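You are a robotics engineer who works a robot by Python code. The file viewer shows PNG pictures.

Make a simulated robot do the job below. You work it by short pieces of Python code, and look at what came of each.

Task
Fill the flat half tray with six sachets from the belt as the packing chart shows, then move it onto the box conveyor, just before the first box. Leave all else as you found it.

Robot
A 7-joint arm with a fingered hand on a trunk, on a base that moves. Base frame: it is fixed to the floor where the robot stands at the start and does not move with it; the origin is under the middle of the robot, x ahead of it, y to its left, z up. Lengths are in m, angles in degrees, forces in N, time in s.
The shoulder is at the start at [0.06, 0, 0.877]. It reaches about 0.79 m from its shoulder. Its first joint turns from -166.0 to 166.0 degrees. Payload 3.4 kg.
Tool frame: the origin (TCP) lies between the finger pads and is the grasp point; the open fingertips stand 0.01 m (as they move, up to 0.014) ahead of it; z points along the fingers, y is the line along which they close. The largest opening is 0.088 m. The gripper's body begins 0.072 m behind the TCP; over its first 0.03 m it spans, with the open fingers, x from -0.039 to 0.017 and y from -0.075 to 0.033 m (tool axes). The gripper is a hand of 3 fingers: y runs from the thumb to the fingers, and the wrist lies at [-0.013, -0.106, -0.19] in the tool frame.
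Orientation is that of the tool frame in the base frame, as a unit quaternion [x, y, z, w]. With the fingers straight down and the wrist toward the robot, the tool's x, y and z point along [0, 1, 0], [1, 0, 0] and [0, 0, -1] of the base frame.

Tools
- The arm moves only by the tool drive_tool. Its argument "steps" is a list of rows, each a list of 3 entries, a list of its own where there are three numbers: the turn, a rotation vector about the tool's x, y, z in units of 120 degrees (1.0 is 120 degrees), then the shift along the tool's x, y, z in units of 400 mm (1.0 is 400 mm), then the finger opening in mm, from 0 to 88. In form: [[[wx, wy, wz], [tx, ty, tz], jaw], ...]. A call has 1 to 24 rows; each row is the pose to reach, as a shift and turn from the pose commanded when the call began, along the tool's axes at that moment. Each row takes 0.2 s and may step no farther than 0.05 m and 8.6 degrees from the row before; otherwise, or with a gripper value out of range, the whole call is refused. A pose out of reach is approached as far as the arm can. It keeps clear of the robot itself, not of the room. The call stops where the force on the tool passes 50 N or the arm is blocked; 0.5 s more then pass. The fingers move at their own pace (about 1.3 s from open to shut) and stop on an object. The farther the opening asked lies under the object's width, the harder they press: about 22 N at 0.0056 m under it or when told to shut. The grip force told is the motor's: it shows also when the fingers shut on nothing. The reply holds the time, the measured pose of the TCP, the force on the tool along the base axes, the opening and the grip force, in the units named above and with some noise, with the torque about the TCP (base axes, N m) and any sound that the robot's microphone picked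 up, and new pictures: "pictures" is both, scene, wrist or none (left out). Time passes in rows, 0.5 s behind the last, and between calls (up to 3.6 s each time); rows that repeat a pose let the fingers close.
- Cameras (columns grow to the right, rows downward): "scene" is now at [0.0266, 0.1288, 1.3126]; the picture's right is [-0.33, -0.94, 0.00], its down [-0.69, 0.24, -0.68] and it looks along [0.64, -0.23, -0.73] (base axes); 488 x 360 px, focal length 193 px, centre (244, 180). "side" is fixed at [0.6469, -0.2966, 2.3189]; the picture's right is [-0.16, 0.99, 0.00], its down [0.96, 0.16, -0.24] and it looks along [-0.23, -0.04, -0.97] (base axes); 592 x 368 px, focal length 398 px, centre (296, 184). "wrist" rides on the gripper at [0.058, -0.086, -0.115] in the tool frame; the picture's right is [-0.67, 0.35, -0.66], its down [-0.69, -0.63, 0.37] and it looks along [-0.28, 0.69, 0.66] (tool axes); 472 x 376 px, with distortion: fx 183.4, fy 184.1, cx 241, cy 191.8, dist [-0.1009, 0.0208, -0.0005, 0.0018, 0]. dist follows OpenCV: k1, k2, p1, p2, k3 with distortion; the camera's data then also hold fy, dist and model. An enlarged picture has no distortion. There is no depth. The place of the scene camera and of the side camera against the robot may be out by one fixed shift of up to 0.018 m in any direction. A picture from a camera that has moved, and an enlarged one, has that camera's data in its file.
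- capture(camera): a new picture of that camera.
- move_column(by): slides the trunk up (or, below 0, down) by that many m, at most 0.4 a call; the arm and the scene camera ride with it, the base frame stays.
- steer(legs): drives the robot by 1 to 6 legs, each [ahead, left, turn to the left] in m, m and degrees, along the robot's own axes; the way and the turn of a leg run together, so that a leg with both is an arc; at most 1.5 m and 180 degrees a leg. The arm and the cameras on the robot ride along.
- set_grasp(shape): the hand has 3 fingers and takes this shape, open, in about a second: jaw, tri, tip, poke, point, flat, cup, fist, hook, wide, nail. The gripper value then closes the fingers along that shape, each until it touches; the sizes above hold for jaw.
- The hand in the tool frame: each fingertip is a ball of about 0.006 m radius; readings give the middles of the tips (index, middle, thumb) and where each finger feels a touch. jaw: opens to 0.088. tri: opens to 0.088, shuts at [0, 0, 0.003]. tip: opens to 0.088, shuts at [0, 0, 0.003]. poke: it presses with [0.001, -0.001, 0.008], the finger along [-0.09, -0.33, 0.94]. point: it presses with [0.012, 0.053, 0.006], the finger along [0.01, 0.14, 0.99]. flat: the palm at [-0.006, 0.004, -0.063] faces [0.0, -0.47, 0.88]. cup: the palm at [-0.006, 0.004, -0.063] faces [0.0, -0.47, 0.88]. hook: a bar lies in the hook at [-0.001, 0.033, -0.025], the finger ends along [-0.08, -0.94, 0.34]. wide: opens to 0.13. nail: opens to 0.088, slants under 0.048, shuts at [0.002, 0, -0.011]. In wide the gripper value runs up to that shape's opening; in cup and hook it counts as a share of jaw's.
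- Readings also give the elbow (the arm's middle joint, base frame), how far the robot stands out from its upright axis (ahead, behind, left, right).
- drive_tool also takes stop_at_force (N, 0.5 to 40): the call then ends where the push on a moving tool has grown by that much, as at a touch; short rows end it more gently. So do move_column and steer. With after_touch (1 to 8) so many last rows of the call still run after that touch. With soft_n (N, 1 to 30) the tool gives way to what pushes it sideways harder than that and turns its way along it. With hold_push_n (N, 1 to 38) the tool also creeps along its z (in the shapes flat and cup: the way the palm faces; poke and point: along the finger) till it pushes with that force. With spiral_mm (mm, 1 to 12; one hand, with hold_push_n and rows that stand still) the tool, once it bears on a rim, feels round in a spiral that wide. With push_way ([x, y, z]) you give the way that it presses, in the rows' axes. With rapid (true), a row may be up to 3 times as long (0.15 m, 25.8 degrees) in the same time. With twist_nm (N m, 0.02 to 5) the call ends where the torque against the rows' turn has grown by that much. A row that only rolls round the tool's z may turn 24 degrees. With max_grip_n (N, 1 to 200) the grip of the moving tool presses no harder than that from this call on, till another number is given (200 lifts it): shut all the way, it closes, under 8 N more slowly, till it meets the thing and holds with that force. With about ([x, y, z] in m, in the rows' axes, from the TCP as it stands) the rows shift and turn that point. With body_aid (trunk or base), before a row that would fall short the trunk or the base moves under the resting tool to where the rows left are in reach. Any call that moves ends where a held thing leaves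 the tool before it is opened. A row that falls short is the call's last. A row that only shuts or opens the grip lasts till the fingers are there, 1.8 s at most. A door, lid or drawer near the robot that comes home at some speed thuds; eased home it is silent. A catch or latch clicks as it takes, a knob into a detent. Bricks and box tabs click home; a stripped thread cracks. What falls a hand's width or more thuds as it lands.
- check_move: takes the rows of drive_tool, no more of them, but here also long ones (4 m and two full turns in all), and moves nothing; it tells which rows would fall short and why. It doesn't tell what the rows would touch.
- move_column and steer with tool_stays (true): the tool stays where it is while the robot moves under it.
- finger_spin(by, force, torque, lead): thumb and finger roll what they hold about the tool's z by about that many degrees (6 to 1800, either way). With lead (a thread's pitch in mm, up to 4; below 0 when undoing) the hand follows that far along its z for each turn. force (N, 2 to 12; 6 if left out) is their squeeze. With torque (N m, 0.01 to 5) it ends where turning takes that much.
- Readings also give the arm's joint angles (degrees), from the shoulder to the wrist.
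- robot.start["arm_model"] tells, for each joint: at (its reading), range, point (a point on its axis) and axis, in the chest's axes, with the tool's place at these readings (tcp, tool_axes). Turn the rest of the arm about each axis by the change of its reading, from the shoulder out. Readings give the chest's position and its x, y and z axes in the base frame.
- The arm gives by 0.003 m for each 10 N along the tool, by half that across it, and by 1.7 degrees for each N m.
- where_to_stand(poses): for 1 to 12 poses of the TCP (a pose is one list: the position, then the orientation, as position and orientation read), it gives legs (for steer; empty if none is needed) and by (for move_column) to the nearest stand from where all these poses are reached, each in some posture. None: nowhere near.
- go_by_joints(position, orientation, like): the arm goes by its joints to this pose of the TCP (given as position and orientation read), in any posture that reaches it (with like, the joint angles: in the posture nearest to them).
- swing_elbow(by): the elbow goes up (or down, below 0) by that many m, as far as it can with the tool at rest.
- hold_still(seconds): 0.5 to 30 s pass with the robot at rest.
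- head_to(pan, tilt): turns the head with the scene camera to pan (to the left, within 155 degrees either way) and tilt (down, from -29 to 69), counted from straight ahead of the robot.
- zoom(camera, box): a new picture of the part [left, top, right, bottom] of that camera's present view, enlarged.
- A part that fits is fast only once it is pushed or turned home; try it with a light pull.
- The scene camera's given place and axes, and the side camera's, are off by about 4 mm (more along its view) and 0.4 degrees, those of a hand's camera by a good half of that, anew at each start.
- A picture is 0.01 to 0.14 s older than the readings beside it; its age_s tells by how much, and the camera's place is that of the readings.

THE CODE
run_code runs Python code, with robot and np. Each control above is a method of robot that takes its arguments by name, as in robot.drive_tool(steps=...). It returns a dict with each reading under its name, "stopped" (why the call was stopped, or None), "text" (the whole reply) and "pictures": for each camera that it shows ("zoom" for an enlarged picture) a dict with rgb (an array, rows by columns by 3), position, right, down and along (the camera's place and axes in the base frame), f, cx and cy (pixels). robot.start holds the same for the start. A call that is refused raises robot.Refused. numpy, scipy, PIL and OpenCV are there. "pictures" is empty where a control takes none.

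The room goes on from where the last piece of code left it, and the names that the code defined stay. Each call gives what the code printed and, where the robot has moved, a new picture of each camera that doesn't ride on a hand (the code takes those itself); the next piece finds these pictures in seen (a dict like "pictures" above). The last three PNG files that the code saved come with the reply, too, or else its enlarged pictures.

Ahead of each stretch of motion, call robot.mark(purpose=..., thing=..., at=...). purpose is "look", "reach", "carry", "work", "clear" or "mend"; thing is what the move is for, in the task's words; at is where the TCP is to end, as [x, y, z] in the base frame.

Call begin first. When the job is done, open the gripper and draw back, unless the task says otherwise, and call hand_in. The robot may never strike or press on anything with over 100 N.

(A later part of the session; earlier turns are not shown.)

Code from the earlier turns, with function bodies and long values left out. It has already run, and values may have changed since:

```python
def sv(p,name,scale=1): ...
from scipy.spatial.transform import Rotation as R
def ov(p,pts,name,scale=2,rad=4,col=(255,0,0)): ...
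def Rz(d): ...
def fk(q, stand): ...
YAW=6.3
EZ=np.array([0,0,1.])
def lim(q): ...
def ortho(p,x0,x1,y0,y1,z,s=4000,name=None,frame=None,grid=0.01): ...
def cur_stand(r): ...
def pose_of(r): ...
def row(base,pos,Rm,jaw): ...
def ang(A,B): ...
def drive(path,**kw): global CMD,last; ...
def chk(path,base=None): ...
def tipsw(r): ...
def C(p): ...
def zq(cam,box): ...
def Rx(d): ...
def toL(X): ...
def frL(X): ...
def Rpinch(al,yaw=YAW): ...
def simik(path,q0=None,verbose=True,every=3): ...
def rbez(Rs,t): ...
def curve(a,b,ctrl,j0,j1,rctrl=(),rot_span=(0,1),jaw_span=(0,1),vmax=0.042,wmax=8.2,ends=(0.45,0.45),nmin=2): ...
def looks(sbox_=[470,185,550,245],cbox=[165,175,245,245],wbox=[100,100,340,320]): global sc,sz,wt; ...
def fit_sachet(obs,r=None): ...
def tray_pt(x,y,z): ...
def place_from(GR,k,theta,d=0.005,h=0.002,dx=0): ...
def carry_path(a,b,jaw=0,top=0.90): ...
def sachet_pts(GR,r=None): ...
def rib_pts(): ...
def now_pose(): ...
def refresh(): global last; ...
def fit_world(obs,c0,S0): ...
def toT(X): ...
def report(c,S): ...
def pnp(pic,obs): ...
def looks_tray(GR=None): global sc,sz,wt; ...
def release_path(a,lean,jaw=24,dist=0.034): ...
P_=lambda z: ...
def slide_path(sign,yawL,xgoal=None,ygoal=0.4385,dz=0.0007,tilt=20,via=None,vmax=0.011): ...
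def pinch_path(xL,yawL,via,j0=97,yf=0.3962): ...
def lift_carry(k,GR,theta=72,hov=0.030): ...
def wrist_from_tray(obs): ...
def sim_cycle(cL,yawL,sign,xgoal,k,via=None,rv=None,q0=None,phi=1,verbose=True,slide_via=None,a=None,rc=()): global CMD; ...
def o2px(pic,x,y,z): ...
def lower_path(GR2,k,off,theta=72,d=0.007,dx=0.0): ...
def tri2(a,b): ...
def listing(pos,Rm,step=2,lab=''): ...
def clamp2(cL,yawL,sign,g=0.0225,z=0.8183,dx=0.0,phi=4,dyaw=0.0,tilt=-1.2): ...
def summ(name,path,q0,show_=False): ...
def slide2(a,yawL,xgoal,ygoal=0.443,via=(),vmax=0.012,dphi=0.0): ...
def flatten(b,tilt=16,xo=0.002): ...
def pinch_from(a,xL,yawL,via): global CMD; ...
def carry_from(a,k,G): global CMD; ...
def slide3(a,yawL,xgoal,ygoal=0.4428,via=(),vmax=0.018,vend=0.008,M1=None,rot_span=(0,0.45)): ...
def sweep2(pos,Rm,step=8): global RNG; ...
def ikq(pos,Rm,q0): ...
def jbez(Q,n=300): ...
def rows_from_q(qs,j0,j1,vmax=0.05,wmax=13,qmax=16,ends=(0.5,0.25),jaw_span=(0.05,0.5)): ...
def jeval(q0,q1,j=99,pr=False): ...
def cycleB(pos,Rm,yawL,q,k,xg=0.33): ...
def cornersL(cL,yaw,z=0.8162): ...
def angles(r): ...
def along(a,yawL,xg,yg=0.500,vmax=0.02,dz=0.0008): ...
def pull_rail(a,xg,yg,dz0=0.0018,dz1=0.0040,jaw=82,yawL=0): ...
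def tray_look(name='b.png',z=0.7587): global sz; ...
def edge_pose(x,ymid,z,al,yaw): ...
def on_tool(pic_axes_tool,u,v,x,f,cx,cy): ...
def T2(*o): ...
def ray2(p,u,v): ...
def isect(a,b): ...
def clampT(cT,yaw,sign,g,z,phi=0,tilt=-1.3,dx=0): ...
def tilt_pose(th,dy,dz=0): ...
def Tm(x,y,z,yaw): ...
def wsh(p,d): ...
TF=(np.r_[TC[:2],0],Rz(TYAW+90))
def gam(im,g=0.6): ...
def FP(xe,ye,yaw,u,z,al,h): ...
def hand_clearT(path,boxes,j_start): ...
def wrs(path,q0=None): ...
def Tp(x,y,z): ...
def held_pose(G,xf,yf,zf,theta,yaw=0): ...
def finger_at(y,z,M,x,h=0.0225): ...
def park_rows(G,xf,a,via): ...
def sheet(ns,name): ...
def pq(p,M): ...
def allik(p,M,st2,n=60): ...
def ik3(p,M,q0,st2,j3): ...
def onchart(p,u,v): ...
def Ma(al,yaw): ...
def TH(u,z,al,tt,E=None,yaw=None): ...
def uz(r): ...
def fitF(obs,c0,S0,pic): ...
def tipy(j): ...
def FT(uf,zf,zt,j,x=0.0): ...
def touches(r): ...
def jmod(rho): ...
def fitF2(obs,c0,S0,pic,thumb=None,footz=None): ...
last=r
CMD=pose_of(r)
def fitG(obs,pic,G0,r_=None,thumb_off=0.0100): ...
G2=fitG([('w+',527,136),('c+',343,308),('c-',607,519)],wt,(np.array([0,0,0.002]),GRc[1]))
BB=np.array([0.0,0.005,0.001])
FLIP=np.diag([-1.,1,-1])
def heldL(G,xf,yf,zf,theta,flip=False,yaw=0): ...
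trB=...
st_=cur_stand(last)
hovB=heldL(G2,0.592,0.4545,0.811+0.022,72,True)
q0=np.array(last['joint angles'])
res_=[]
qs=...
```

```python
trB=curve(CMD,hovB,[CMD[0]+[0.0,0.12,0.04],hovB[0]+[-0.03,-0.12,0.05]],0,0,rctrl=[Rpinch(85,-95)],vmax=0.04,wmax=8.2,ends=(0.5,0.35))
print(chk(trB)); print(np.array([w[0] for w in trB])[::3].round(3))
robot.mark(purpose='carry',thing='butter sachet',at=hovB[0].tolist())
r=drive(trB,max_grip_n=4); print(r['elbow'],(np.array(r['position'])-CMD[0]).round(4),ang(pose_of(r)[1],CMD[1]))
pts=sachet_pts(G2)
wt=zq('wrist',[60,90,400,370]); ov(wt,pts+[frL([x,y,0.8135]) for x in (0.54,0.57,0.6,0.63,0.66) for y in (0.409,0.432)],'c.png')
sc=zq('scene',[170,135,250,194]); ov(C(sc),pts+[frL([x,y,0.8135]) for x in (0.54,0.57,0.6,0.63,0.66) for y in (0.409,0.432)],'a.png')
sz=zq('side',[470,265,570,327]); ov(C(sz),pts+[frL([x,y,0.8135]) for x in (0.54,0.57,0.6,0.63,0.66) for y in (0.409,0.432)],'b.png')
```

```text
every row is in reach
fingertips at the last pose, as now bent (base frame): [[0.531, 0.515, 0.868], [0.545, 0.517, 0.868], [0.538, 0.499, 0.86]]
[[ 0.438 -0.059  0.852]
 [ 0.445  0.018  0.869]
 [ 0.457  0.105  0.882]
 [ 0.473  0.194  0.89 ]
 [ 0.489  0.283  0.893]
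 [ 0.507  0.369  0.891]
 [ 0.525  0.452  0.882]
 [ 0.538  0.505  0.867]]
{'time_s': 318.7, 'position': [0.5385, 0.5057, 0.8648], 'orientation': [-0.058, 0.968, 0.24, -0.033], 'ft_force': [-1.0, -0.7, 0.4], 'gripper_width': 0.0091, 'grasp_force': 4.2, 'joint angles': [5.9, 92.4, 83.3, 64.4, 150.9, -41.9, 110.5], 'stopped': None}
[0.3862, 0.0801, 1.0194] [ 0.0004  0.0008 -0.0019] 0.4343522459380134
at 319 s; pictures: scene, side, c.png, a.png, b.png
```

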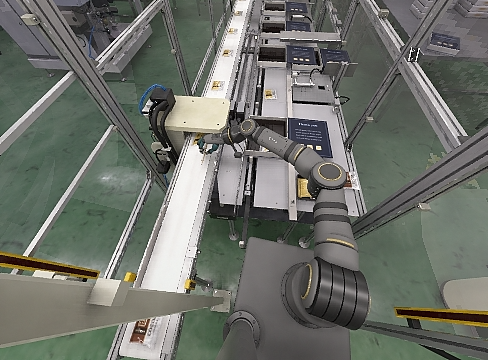

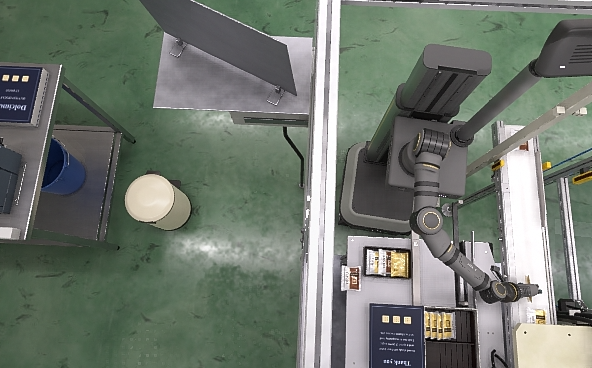

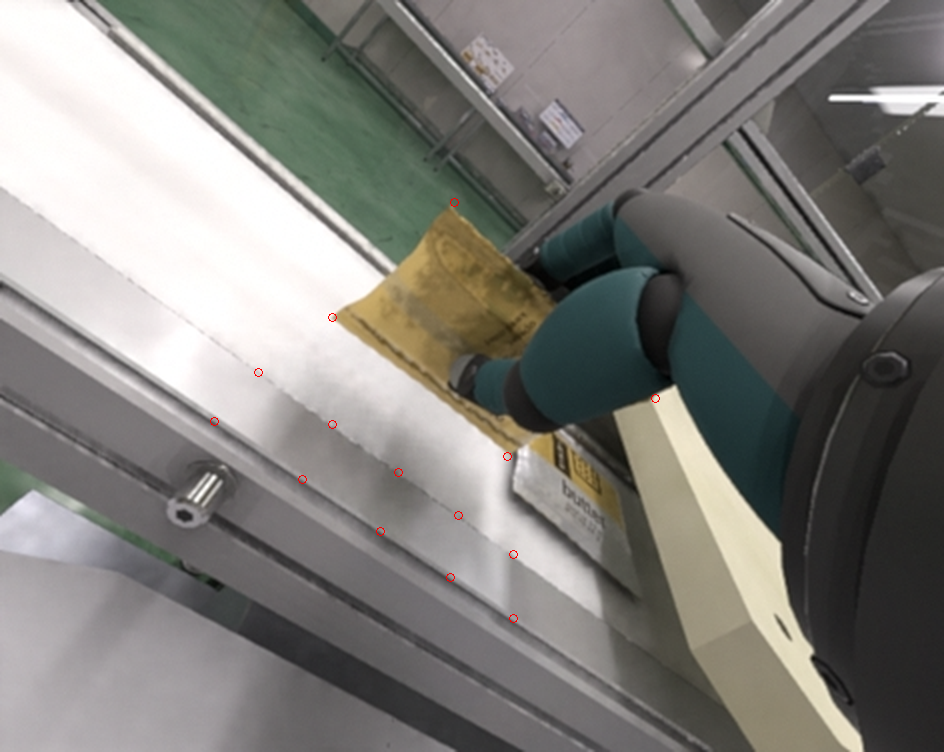

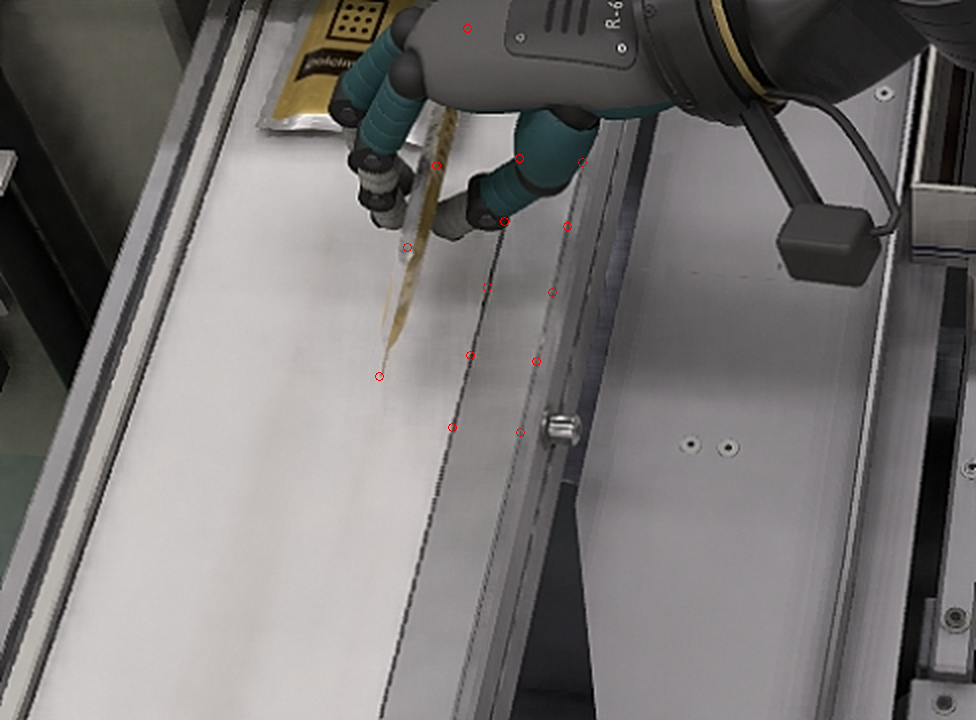

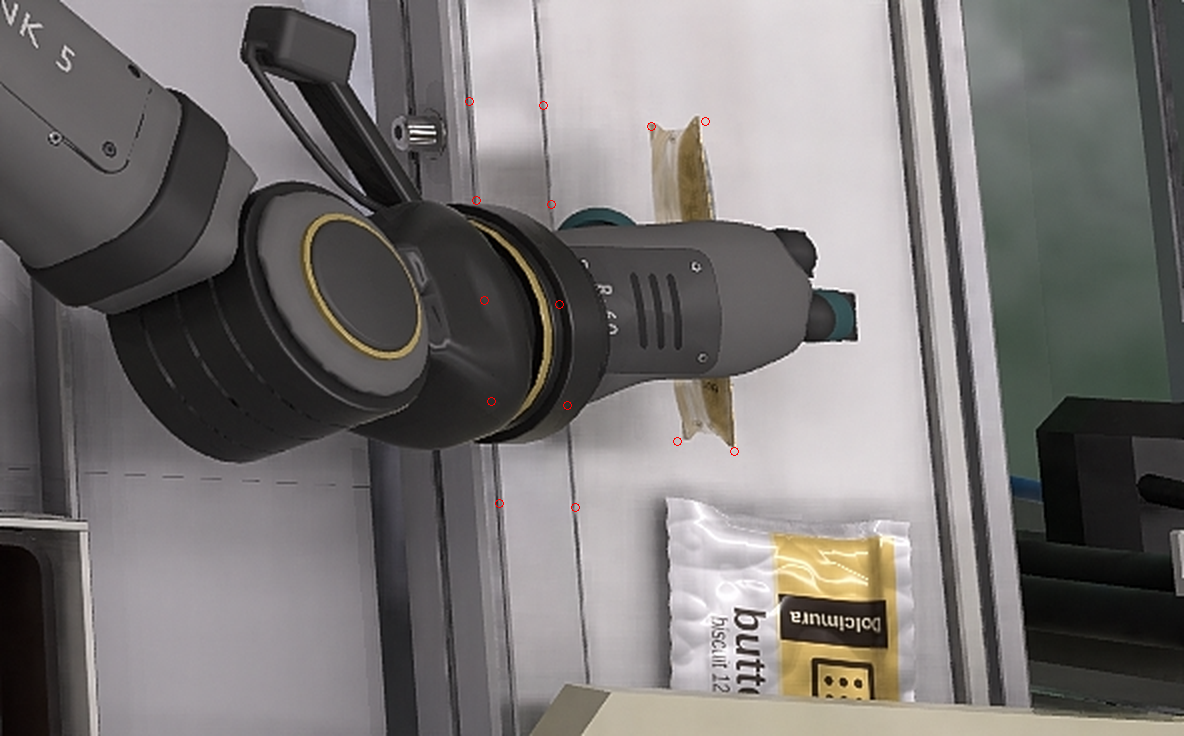

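```python
G2=fitG([('w+',451,208),('c+',335,317),('c-',511,455)],wt,G2); print([toL(x).round(4) for x in sachet_pts(G2)])
dn=heldL(G2,0.590,0.4548,0.8125,72,True,yaw=0); dn=(dn[0]+EZ*0.001,dn[1]); Mr=dn[1]
xt=toL(dn[0]+Mr@np.array([0,-0.0105,0.0023]))[0]
def thumb_at(y,z,j,M): return (frL([xt,y,z])-M@np.array([0,-(j+12)/2000,0.0025]),M,j)
def ts_(s,th,yf=0.4548,zf=0.8115): t=np.radians(th); return yf-s*np.cos(t)-0.0113*np.sin(t), zf+s*np.sin(t)-0.0113*np.cos(t)
def tiltM(M,d): return R.from_rotvec(frL([1,0,0])*np.radians(d)).as_matrix()@M
print('alpha',np.degrees(np.arcsin(-Mr[2,2])),np.degrees(np.arcsin(-tiltM(Mr,4)[2,2])))
low=curve(CMD,dn,[],0,0,vmax=0.009,ends=(0.6,0.3))
rel=[thumb_at(*ts_(0.032,72),24,Mr),thumb_at(*ts_(0.033,71.5),24,Mr)]+[thumb_at(*ts_(s,th),j,tiltM(Mr,d)) for s,th,j,d in ((0.039,70.5,24,0),(0.048,69,24,0),(0.0555,65,28,0),(0.057,56,32,1),(0.057,45,38,2),(0.057,34,44,3),(0.057,23,50,4))]
rel+=[thumb_at(y,z,j,tiltM(Mr,4)) for y,z,j in ((0.3965,0.813,56),(0.396,0.804,56),(0.396,0.7975,56))]
for w in rel: print([toL(w[0]+w[1]@np.array(t)).round(4) for t in ([0,-(w[2]+12)/2000,0.0025],[0,(w[2]+12)/2000,0.003])],w[2])
print(chk(low+rel))
robot.mark(purpose='carry',thing='butter sachet',at=dn[0].tolist())
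r=drive(low+rel,max_grip_n=4); print(angles(r),toL(tipsw(r).T).T.round(4))
wt=zq('wrist',[60,90,400,370]); sv(wt,'c.png',2)
sc=zq('scene',[170,135,250,194]); sv(sc,'a.png',2)
LF=(np.zeros(3),Rz(YAW+90))
sz=zq('side',[470,265,570,327]); ortho(sz,0.35,0.52,-0.68,-0.50,0.819,s=4000,frame=LF,name='b.png')
```

```text
res [-0.  -0.1  0.2  0.2 -0.2 -0.1 -0.1 -0. ] tips in sachet [array([ 8.2,  1.5, -9.4]), array([-7.4,  2.3, -9.3]), array([2.4, 4.3, 9.2])]
[array([0.5468, 0.4564, 0.831 ]), array([0.6398, 0.4568, 0.8315]), array([0.5465, 0.431 , 0.8994]), array([0.6395, 0.4313, 0.8999])]
alpha 64.33213931365493 60.350075454442106
[array([0.5874, 0.4342, 0.8384]), array([0.5876, 0.4669, 0.8535])] 24
[array([0.5874, 0.4336, 0.8392]), array([0.5876, 0.4663, 0.8543])] 24
[array([0.5874, 0.4311, 0.8445]), array([0.5876, 0.4638, 0.8596])] 24
[array([0.5874, 0.427 , 0.8523]), array([0.5876, 0.4597, 0.8673])] 24
[array([0.5874, 0.4211, 0.857 ]), array([0.5876, 0.4574, 0.8738])] 28
[array([0.5874, 0.4136, 0.8524]), array([0.5877, 0.4531, 0.8716])] 32
[array([0.5874, 0.4065, 0.8438]), array([0.5877, 0.4511, 0.8665])] 38
[array([0.5874, 0.4012, 0.834 ]), array([0.5877, 0.4507, 0.8603])] 44
[array([0.5874, 0.3979, 0.8234]), array([0.5878, 0.4521, 0.8535])] 50
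[array([0.5874, 0.3965, 0.813 ]), array([0.5878, 0.4559, 0.8461])] 56
[array([0.5874, 0.396 , 0.804 ]), array([0.5878, 0.4554, 0.8371])] 56
[array([0.5874, 0.396 , 0.7975]), array([0.5878, 0.4554, 0.8306])] 56
every row is in reach
fingertips at the last pose, as now bent (base frame): [[0.531, 0.496, 0.818], [0.545, 0.498, 0.818], [0.538, 0.48, 0.81]]
{'time_s': 322.6, 'position': [0.5369, 0.4874, 0.8159], 'orientation': [-0.057, 0.966, 0.251, -0.038], 'ft_force': [-0.5, -0.2, 0.1], 'gripper_width': 0.0544, 'grasp_force': 0.0, 'joint angles': [9.1, 103.3, 87.4, 64.8, 142.6, -42.8, 107.3], 'stopped': None}
None [[0.5824 0.4555 0.8298]
 [0.5964 0.4572 0.8292]
 [0.5863 0.3963 0.7968]]
at 323 s; pictures: scene, side, c.png, a.png, b.png
```

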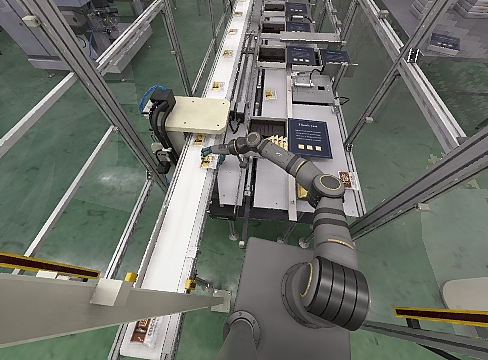

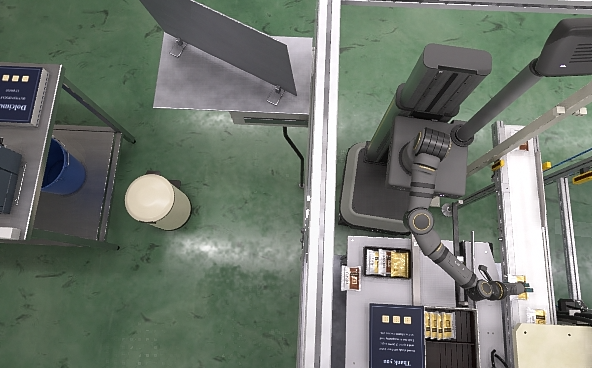

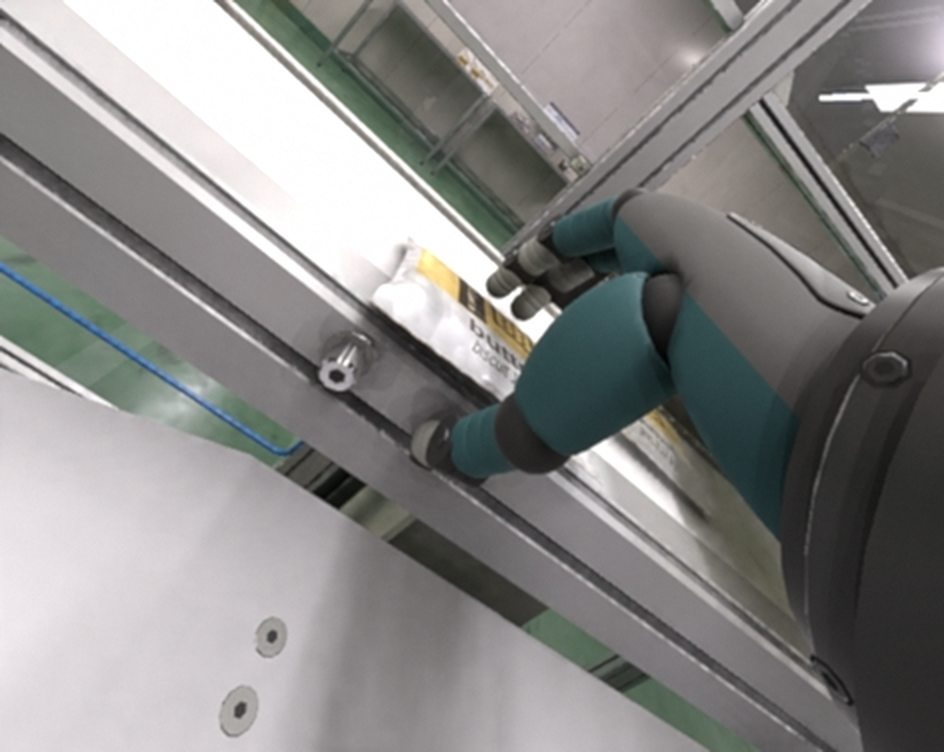

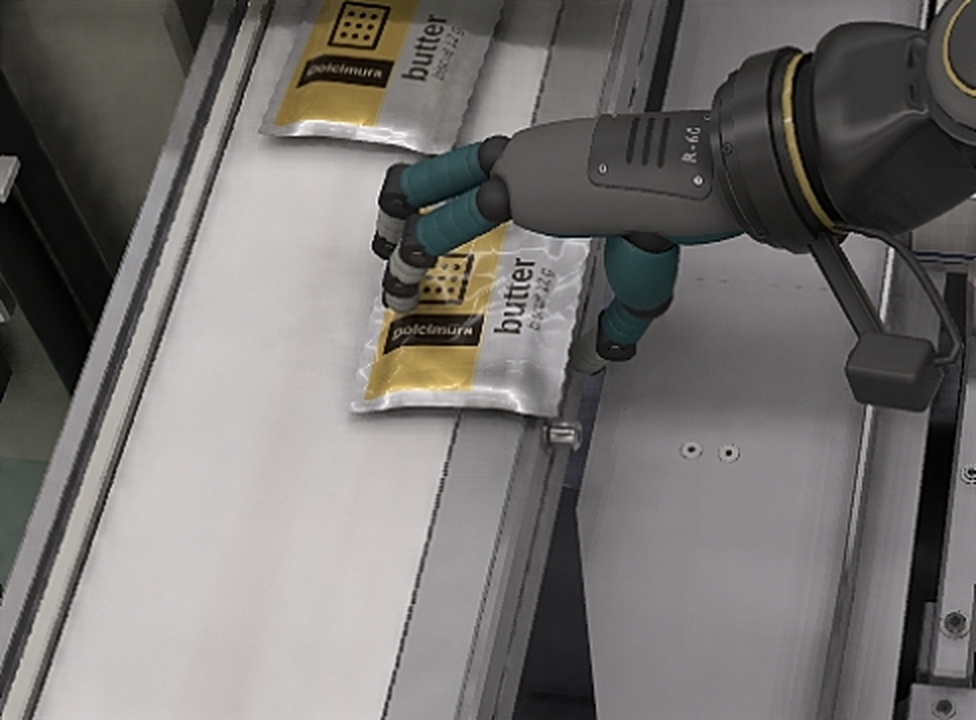

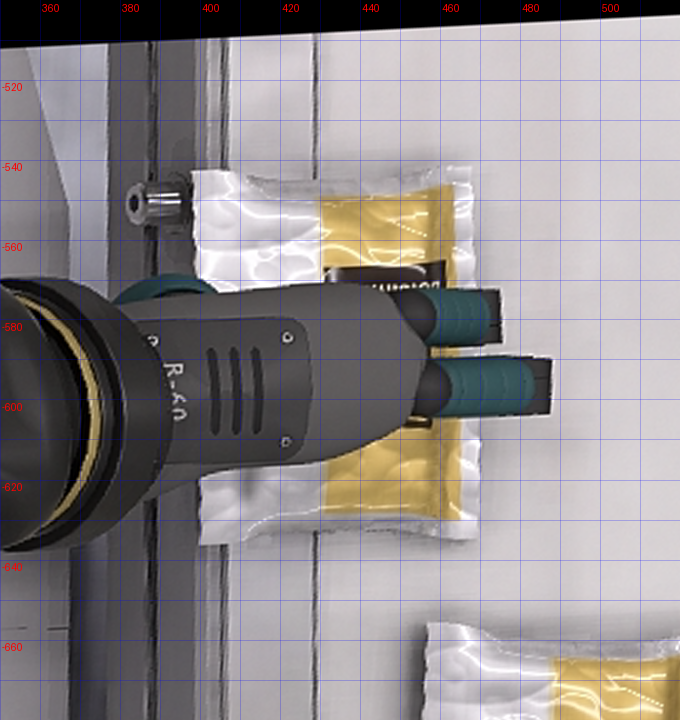

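```python
xf_=0.589
def fing_at(y,z,j,al):
    M=Rpinch(al,YAW+180); return (frL([xf_,y,z])-M@np.array([-0.002,(j+10)/2000,0.003]),M,j)
rk=[fing_at(0.458,0.8315,66,64),fing_at(0.466,0.8325,78,69),fing_at(0.475,0.830,84,73),fing_at(0.4785,0.824,84,75),fing_at(0.478,0.8192,84,75)]
rk+=[fing_at(y,z,84,75) for y,z in ((0.474,0.8186),(0.469,0.8186),(0.4645,0.819),(0.462,0.8192))]
for w in rk: print([toL(w[0]+w[1]@np.array(t)).round(4) for t in ([0,-(w[2]+13)/2000,0.0025],[0,(w[2]+10)/2000,0.003])],w[2])
print(ang(rk[0][1],CMD[1]),chk(rk))
robot.mark(purpose='mend',thing='butter sachet',at=rk[-1][0].tolist())
r=drive(rk); print(angles(r),toL(tipsw(r).T).T.round(4))
wt=zq('wrist',[60,90,400,370]); sv(wt,'c.png',2)
sc=zq('scene',[170,135,250,194]); sv(sc,'a.png',2)
sz=zq('side',[470,265,570,327]); ortho(sz,0.35,0.52,-0.68,-0.50,0.819,s=4000,frame=LF,name='b.png')
```

```text
[array([0.587 , 0.3886, 0.8659]), array([0.587 , 0.458 , 0.8315])] 66
[array([0.587 , 0.3826, 0.865 ]), array([0.587 , 0.466 , 0.8325])] 78
[array([0.587 , 0.3838, 0.8584]), array([0.587, 0.475, 0.83 ])] 84
[array([0.587 , 0.3864, 0.8492]), array([0.587 , 0.4785, 0.824 ])] 84
[array([0.587 , 0.3859, 0.8444]), array([0.587 , 0.478 , 0.8192])] 84
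[array([0.587 , 0.3819, 0.8438]), array([0.587 , 0.474 , 0.8186])] 84
[array([0.587 , 0.3769, 0.8438]), array([0.587 , 0.469 , 0.8186])] 84
[array([0.587 , 0.3724, 0.8442]), array([0.587 , 0.4645, 0.819 ])] 84
[array([0.587 , 0.3699, 0.8444]), array([0.587 , 0.462 , 0.8192])] 84
55.59820354794609 would fall short: row 1 (row 1: the arm is stretched; short by 0.004 m and 5.0 degrees; another posture of the arm reaches the last pose; with body_aid the robot looks for a place from which the rows are in reach)
fingertips at the last pose, as now bent (base frame): [[0.529, 0.51, 0.822], [0.542, 0.513, 0.822], [0.541, 0.446, 0.841]]
Traceback (most recent call last):
  File "code222", line 9, in <module>
    r=drive(rk); print(angles(r),toL(tipsw(r).T).T.round(4))
  File "code29", line 13, in drive
    r=robot.drive_tool(steps=rows,**kw); show(r)
Refused: row 1 steps farther than a row can; nothing moved
at 323 s; pictures: scene, side
```

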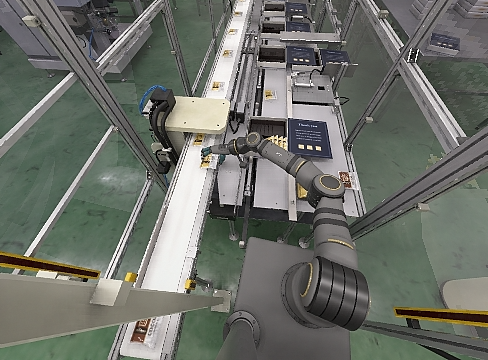

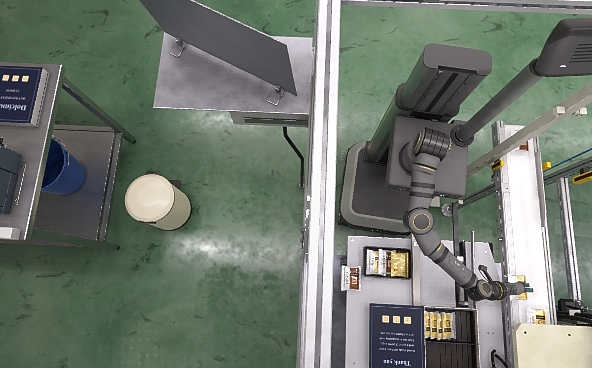

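```python
def fing_at(y,z,j,al):
    M=Rpinch(180-al,YAW+180); return (frL([xf_,y,z])-M@np.array([-0.002,(j+10)/2000,0.003]),M,j)
rk=[fing_at(0.458,0.8315,66,64),fing_at(0.466,0.8325,78,69),fing_at(0.475,0.830,84,73),fing_at(0.4785,0.824,84,75),fing_at(0.478,0.8192,84,75)]
rk+=[fing_at(y,z,84,75) for y,z in ((0.474,0.8186),(0.469,0.8186),(0.4645,0.819),(0.462,0.8192))]
for w in rk: print([toL(w[0]+w[1]@np.array(t)).round(4) for t in ([0,-(w[2]+13)/2000,0.0025],[0,(w[2]+10)/2000,0.003])],w[2])
t_=chk(rk); print(ang(rk[0][1],CMD[1]),t_)
if t_.startswith('every row') and ang(rk[0][1],CMD[1])<8:
    robot.mark(purpose='mend',thing='butter sachet',at=rk[-1][0].tolist())
    r=drive(rk); print(angles(r),toL(tipsw(r).T).T.round(4))
    wt=zq('wrist',[60,90,400,370]); sv(wt,'c.png',2)
    sc=zq('scene',[170,135,250,194]); sv(sc,'a.png',2)
    sz=zq('side',[470,265,570,327]); ortho(sz,0.35,0.52,-0.68,-0.50,0.819,s=4000,frame=LF,name='b.png')
```

```text
[array([0.587 , 0.3881, 0.798 ]), array([0.587 , 0.458 , 0.8315])] 66
[array([0.587 , 0.3823, 0.8009]), array([0.587 , 0.466 , 0.8325])] 78
[array([0.587 , 0.3835, 0.8026]), array([0.587, 0.475, 0.83 ])] 84
[array([0.587 , 0.3861, 0.7998]), array([0.587 , 0.4785, 0.824 ])] 84
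[array([0.587 , 0.3856, 0.795 ]), array([0.587 , 0.478 , 0.8192])] 84
[array([0.587 , 0.3816, 0.7944]), array([0.587 , 0.474 , 0.8186])] 84
[array([0.587 , 0.3766, 0.7944]), array([0.587 , 0.469 , 0.8186])] 84
[array([0.587 , 0.3721, 0.7948]), array([0.587 , 0.4645, 0.819 ])] 84
[array([0.587 , 0.3696, 0.795 ]), array([0.587 , 0.462 , 0.8192])] 84
4.359843044174687 every row is in reach
fingertips at the last pose, as now bent (base frame): [[0.529, 0.51, 0.815], [0.542, 0.513, 0.815], [0.541, 0.445, 0.798]]
{'time_s': 325.0, 'position': [0.5376, 0.4786, 0.81], 'orientation': [-0.057, 0.99, 0.129, -0.007], 'ft_force': [-0.4, 0.3, 0.7], 'gripper_width': 0.0844, 'grasp_force': 0.2, 'joint angles': [6.0, 91.3, 78.1, 67.3, 137.2, -41.2, 120.5], 'stopped': None}
None [[0.5813 0.4632 0.8199]
 [0.5956 0.4638 0.8199]
 [0.5875 0.3698 0.7955]]
at 325 s; pictures: scene, side, c.png, a.png, b.png
```

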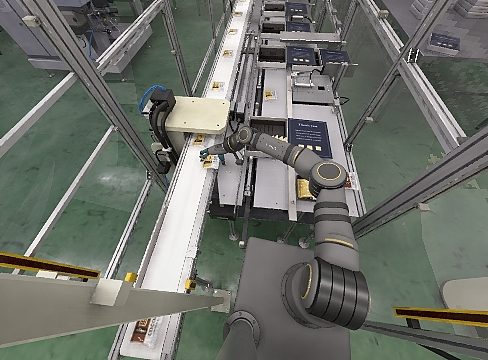

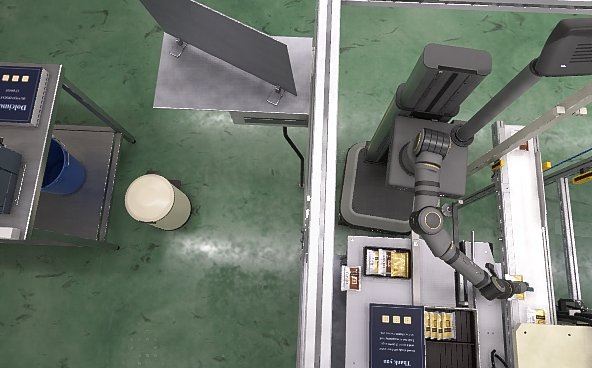

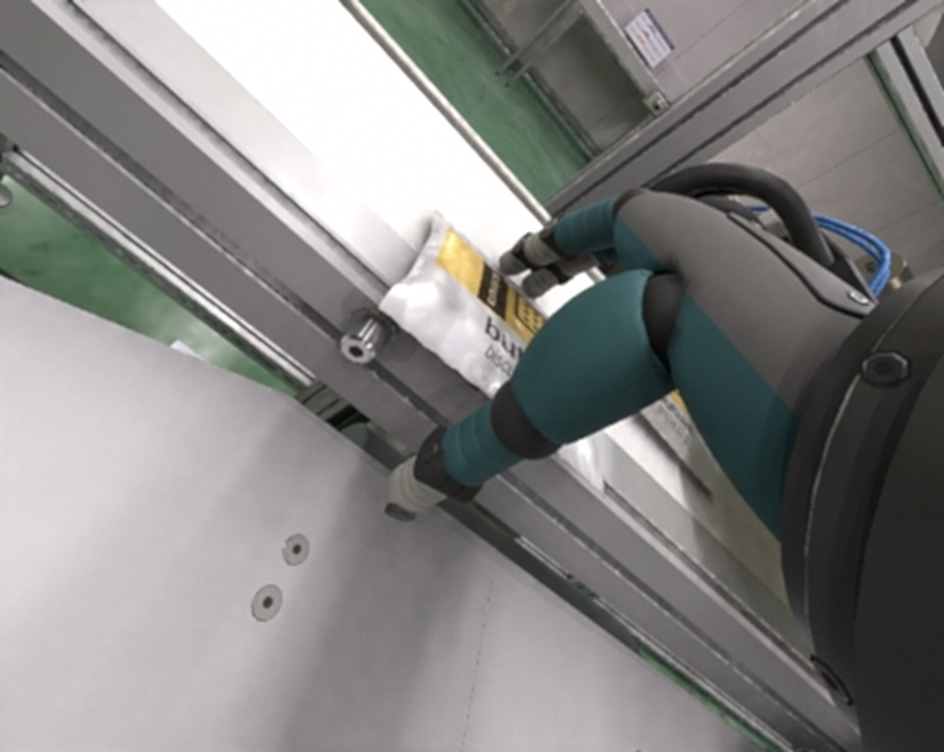

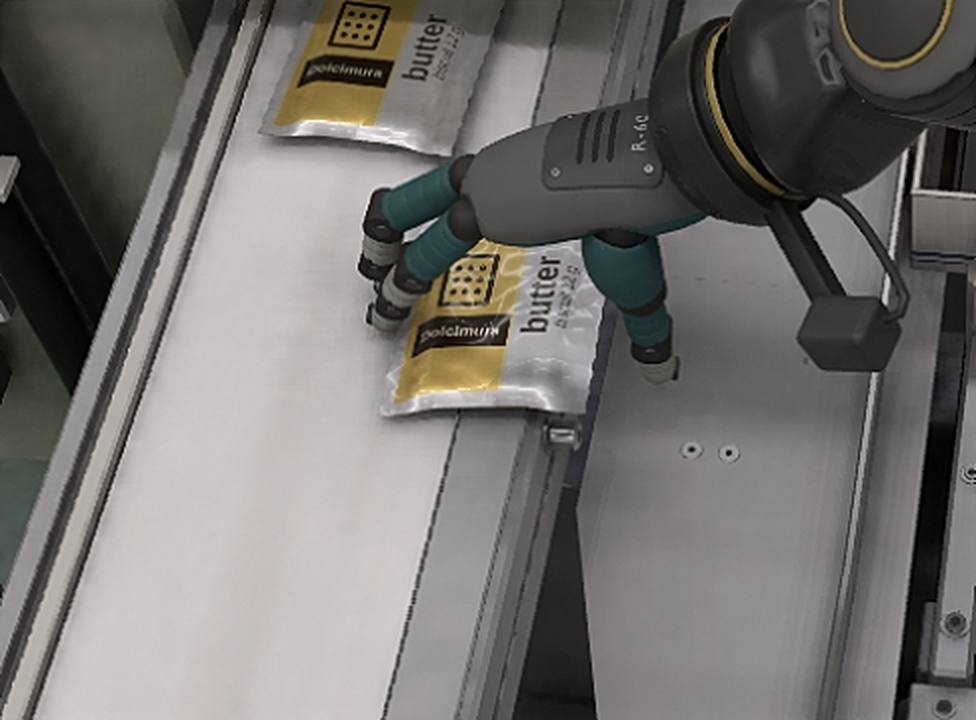

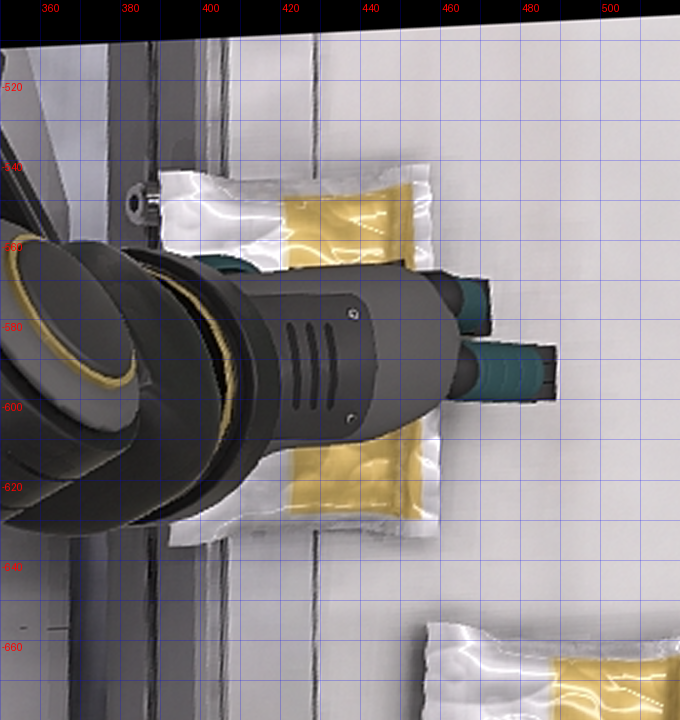

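```python
sz=zq('side',[335,230,420,283]); sv(sz,'a.png',2)
sc=zq('scene',[288,168,358,220]); sv(sc,'b.png',2)
gam(ortho(sz,-0.09,0.14,-0.085,0.065,0.780,s=5000,frame=TF,grid=0.01)).save('c.png')
```

```text
at 325 s; pictures: a.png, b.png, c.png
```

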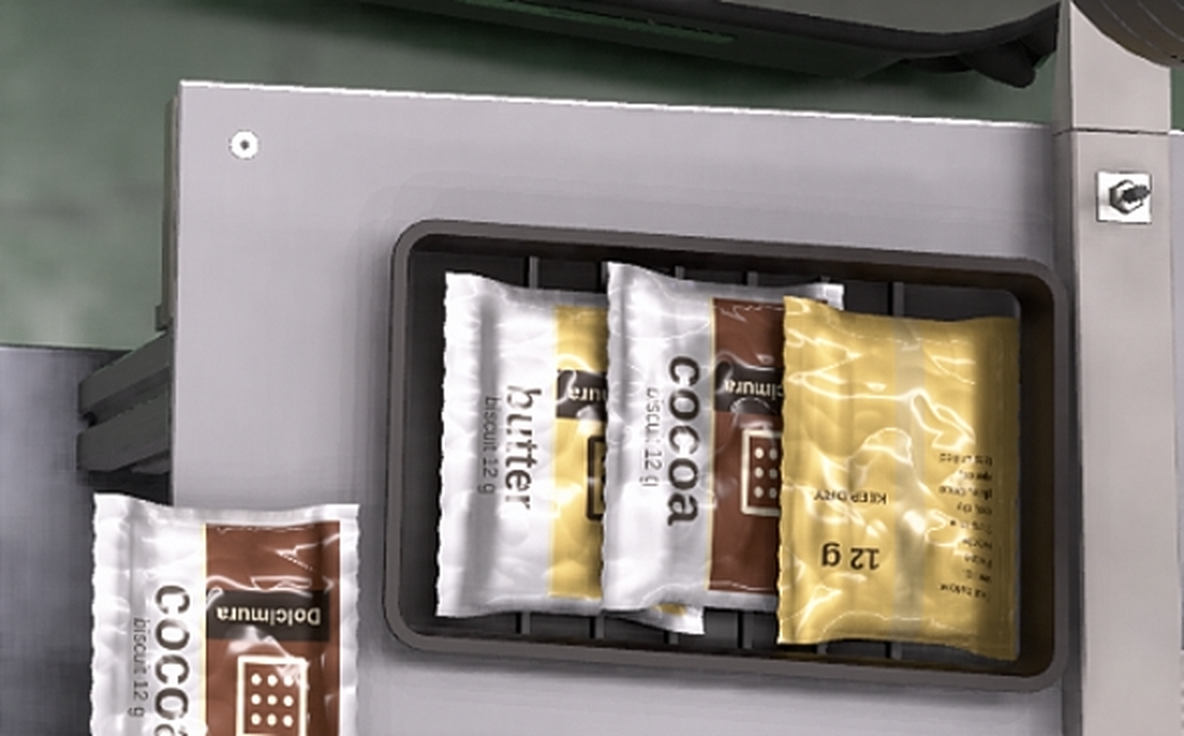

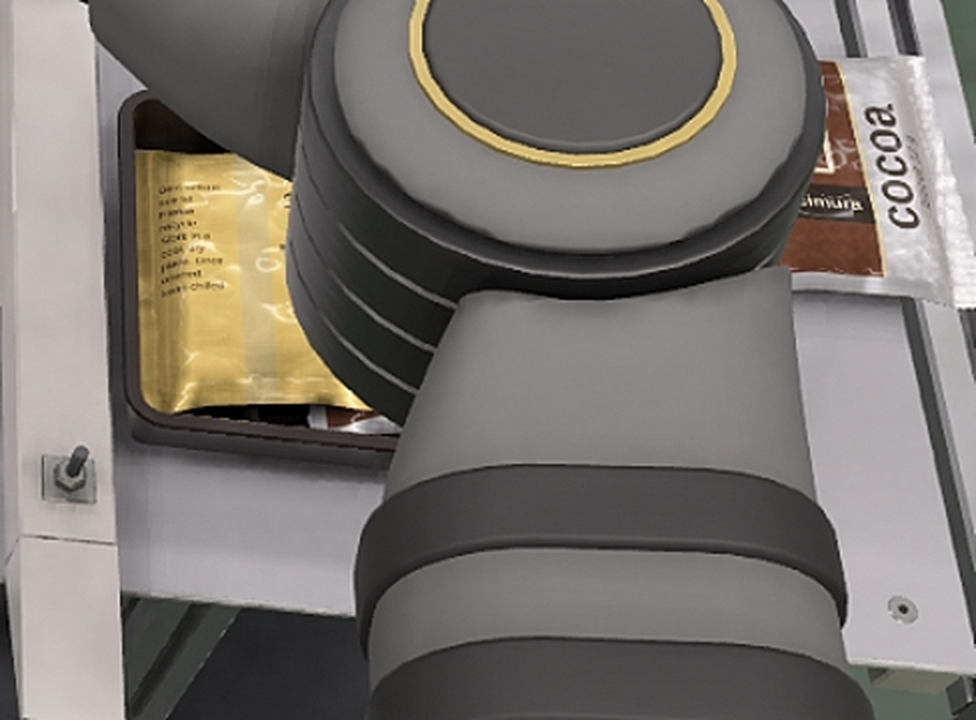

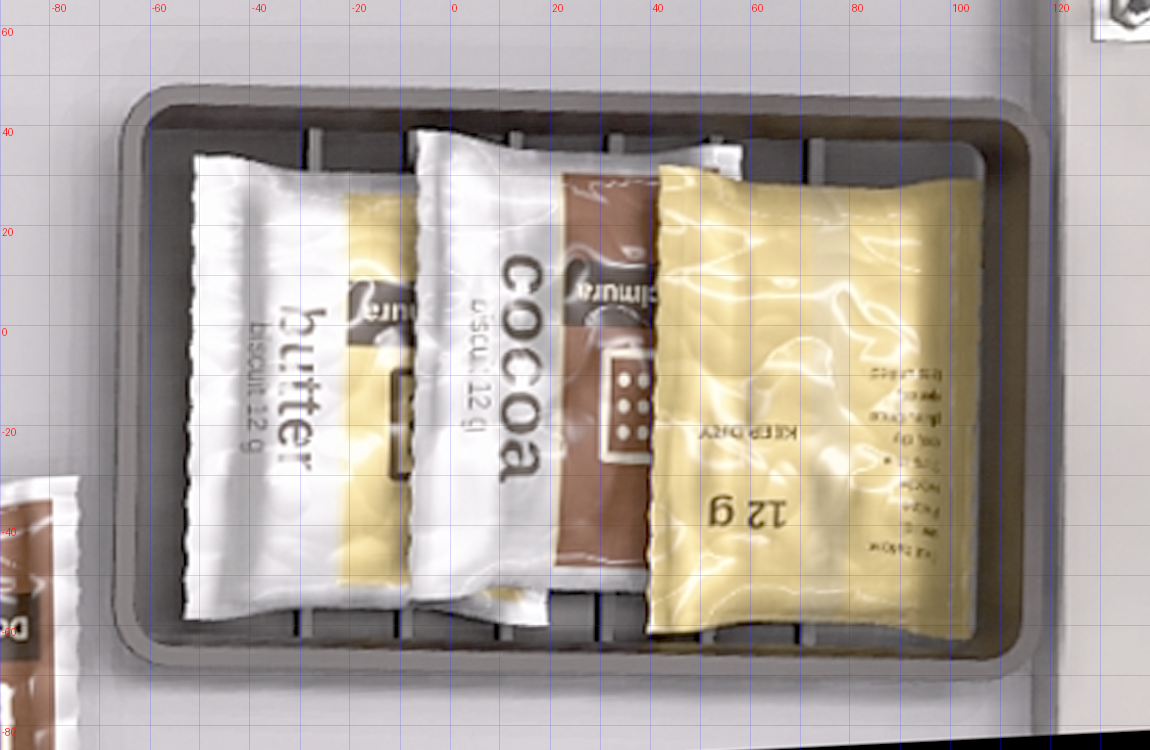

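```python
lv=[fing_at(0.4595,0.8192,84,75),fing_at(0.4570,0.8192,84,75),fing_at(0.4565,0.8195,84,75),fing_at(0.4585,0.823,86,75),fing_at(0.459,0.834,86,76),fing_at(0.458,0.852,86,78)]
hovC=FP(0.0075,-0.0082,-0.8,-0.016,0.800,55,0.023)
robot.mark(purpose='mend',thing='butter sachet',at=lv[2][0].tolist())
r=drive(lv)
tr=curve(CMD,hovC,[CMD[0]+[-0.03,-0.06,0.07],hovC[0]+[-0.05,0.12,0.09]],86,34,rctrl=[Rpinch(80,-90)],vmax=0.042,wmax=8.2,ends=(0.6,0.35),rot_span=(0,0.96))
qs=summ('tr',tr,last['joint angles']); t_=chk(tr); print(t_); print(np.array([w[0] for w in tr])[::3].round(3))
sz=zq('side',[470,265,570,327]); ortho(sz,0.35,0.52,-0.68,-0.50,0.819,s=4000,frame=LF,name='b.png')
```

```text
{'time_s': 326.8, 'position': [0.5405, 0.474, 0.8427], 'orientation': [-0.057, 0.993, 0.106, -0.006], 'ft_force': [0.6, 0.4, -0.3], 'gripper_width': 0.0857, 'grasp_force': 0.1, 'joint angles': [5.5, 85.8, 78.2, 67.1, 137.7, -44.9, 124.8], 'stopped': None}
tr 25 end [ 74.  87.  87. 106.  90. -87. -64.] lim 14 err 0.0000 pole 0.251 self 0.111 dq 12
Traceback (most recent call last):
  File "code225", line 6, in <module>
    qs=summ('tr',tr,last['joint angles']); t_=chk(tr); print(t_); print(np.array([w[0] for w in tr])[::3].round(3))
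                                              ~~~^^^^
  File "code29", line 18, in chk
    return robot.check_move(steps=[row(base or CMD,*w) for w in path])['text']
           ~~~~~~~~~~~~~~~~^^^^^^^^^^^^^^^^^^^^^^^^^^^^^^^^^^^^^^^^^^^
Refused: the rows must be a list of 1 to 24 entries
at 327 s; pictures: scene, side
```

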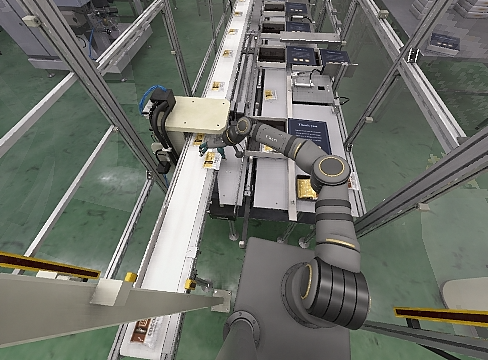

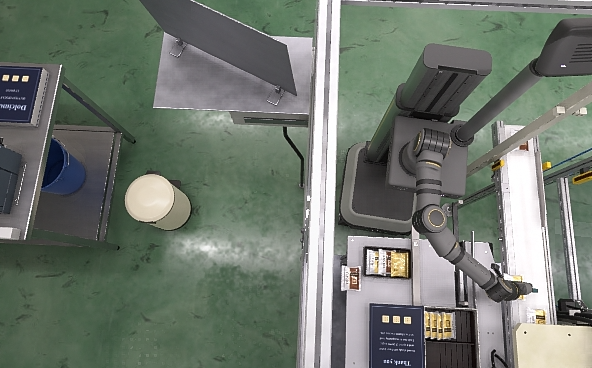

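```python
sz=zq('side',[470,265,570,327]); ortho(sz,0.35,0.52,-0.68,-0.50,0.819,s=4000,frame=LF,name='b.png')
tr=curve(CMD,hovC,[CMD[0]+[-0.03,-0.06,0.07],hovC[0]+[-0.05,0.12,0.09]],86,34,rctrl=[Rpinch(80,-90)],vmax=0.043,wmax=8.45,ends=(0.7,0.45),rot_span=(0,1.0))
print(len(tr),max(ang(a[1],b[1]) for a,b in zip(tr[:-1],tr[1:])))
t_=chk(tr); print(t_); print(np.array([w[0] for w in tr])[::3].round(3))
print(hand_clearT(tr,[((-0.05,-0.07,0.75),(0.075,0.13,0.787)),((-0.08,0.12,0.75),(-0.05,0.15,0.795))],86))
```

```text
23 8.307833294721718
every row is in reach
fingertips at the last pose, as now bent (base frame): [[0.532, -0.051, 0.784], [0.518, -0.053, 0.783], [0.52, 0.027, 0.842]]
[[ 0.534  0.463  0.854]
 [ 0.52   0.409  0.878]
 [ 0.51   0.344  0.888]
 [ 0.503  0.274  0.891]
 [ 0.499  0.202  0.886]
 [ 0.499  0.13   0.874]
 [ 0.505  0.058  0.853]
 [ 0.52  -0.005  0.822]]
[288 278 267 254 241 228 215 201 185 159 134 111  91  76  69  63  59  52  44  34  23  13   6]
at 327 s; pictures: scene, side, b.png
```

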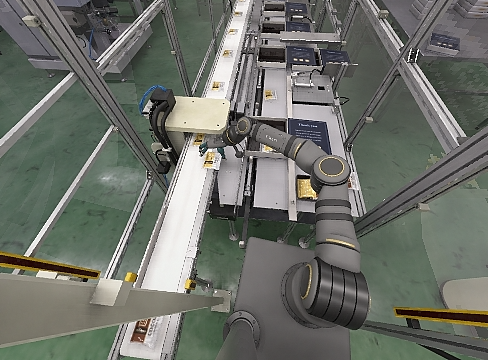

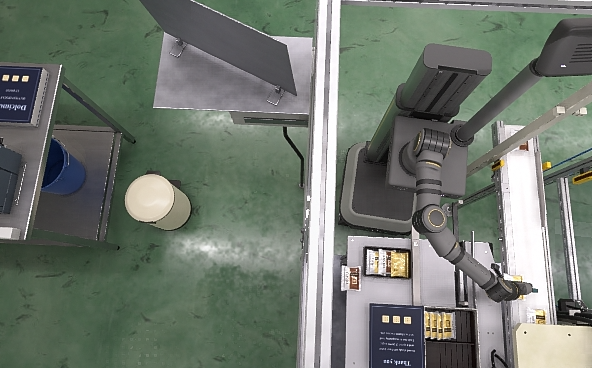

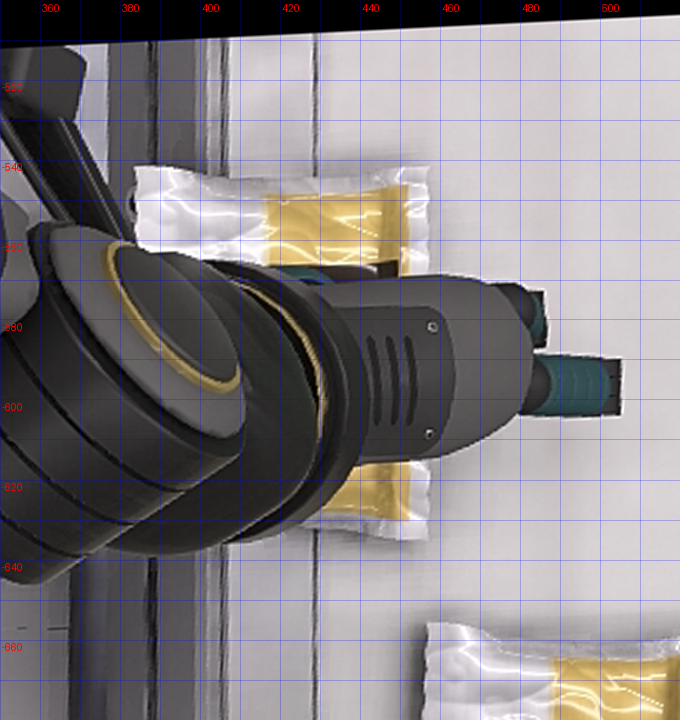

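```python
PARK={'B2':(0.588,0.3838,0.0)}
robot.mark(purpose='mend',thing='cocoa sachet lying in the tray',at=hovC[0].tolist())
r=drive(tr); print(r['elbow'],[ (toT(t+BB)*1000).round(1) for t in tipsw(r)])
sz=zq('side',[335,230,420,283]); sv(sz,'a.png',2)
sc=zq('scene',[288,168,358,220]); ov(C(sc),[t+BB for t in tipsw(r)],'b.png')
wt=zq('wrist',[40,120,340,359]); sv(wt,'c.png',2)
```

```text
{'time_s': 332.1, 'position': [0.5238, -0.014, 0.8132], 'orientation': [0.953, 0.043, -0.013, -0.299], 'ft_force': [0.0, -0.3, -0.5], 'gripper_width': 0.0342, 'grasp_force': 0.1, 'joint angles': [73.9, 83.2, 85.3, 105.3, 93.5, -84.7, -64.3], 'stopped': None}
[0.2293, -0.1664, 1.0613] [array([ 15.2, -23.3, 798.8]), array([  0.5, -23.5, 798.1]), array([  9.3,  15.2, 825.8])]
at 332 s; pictures: scene, side, a.png, b.png, c.png
```

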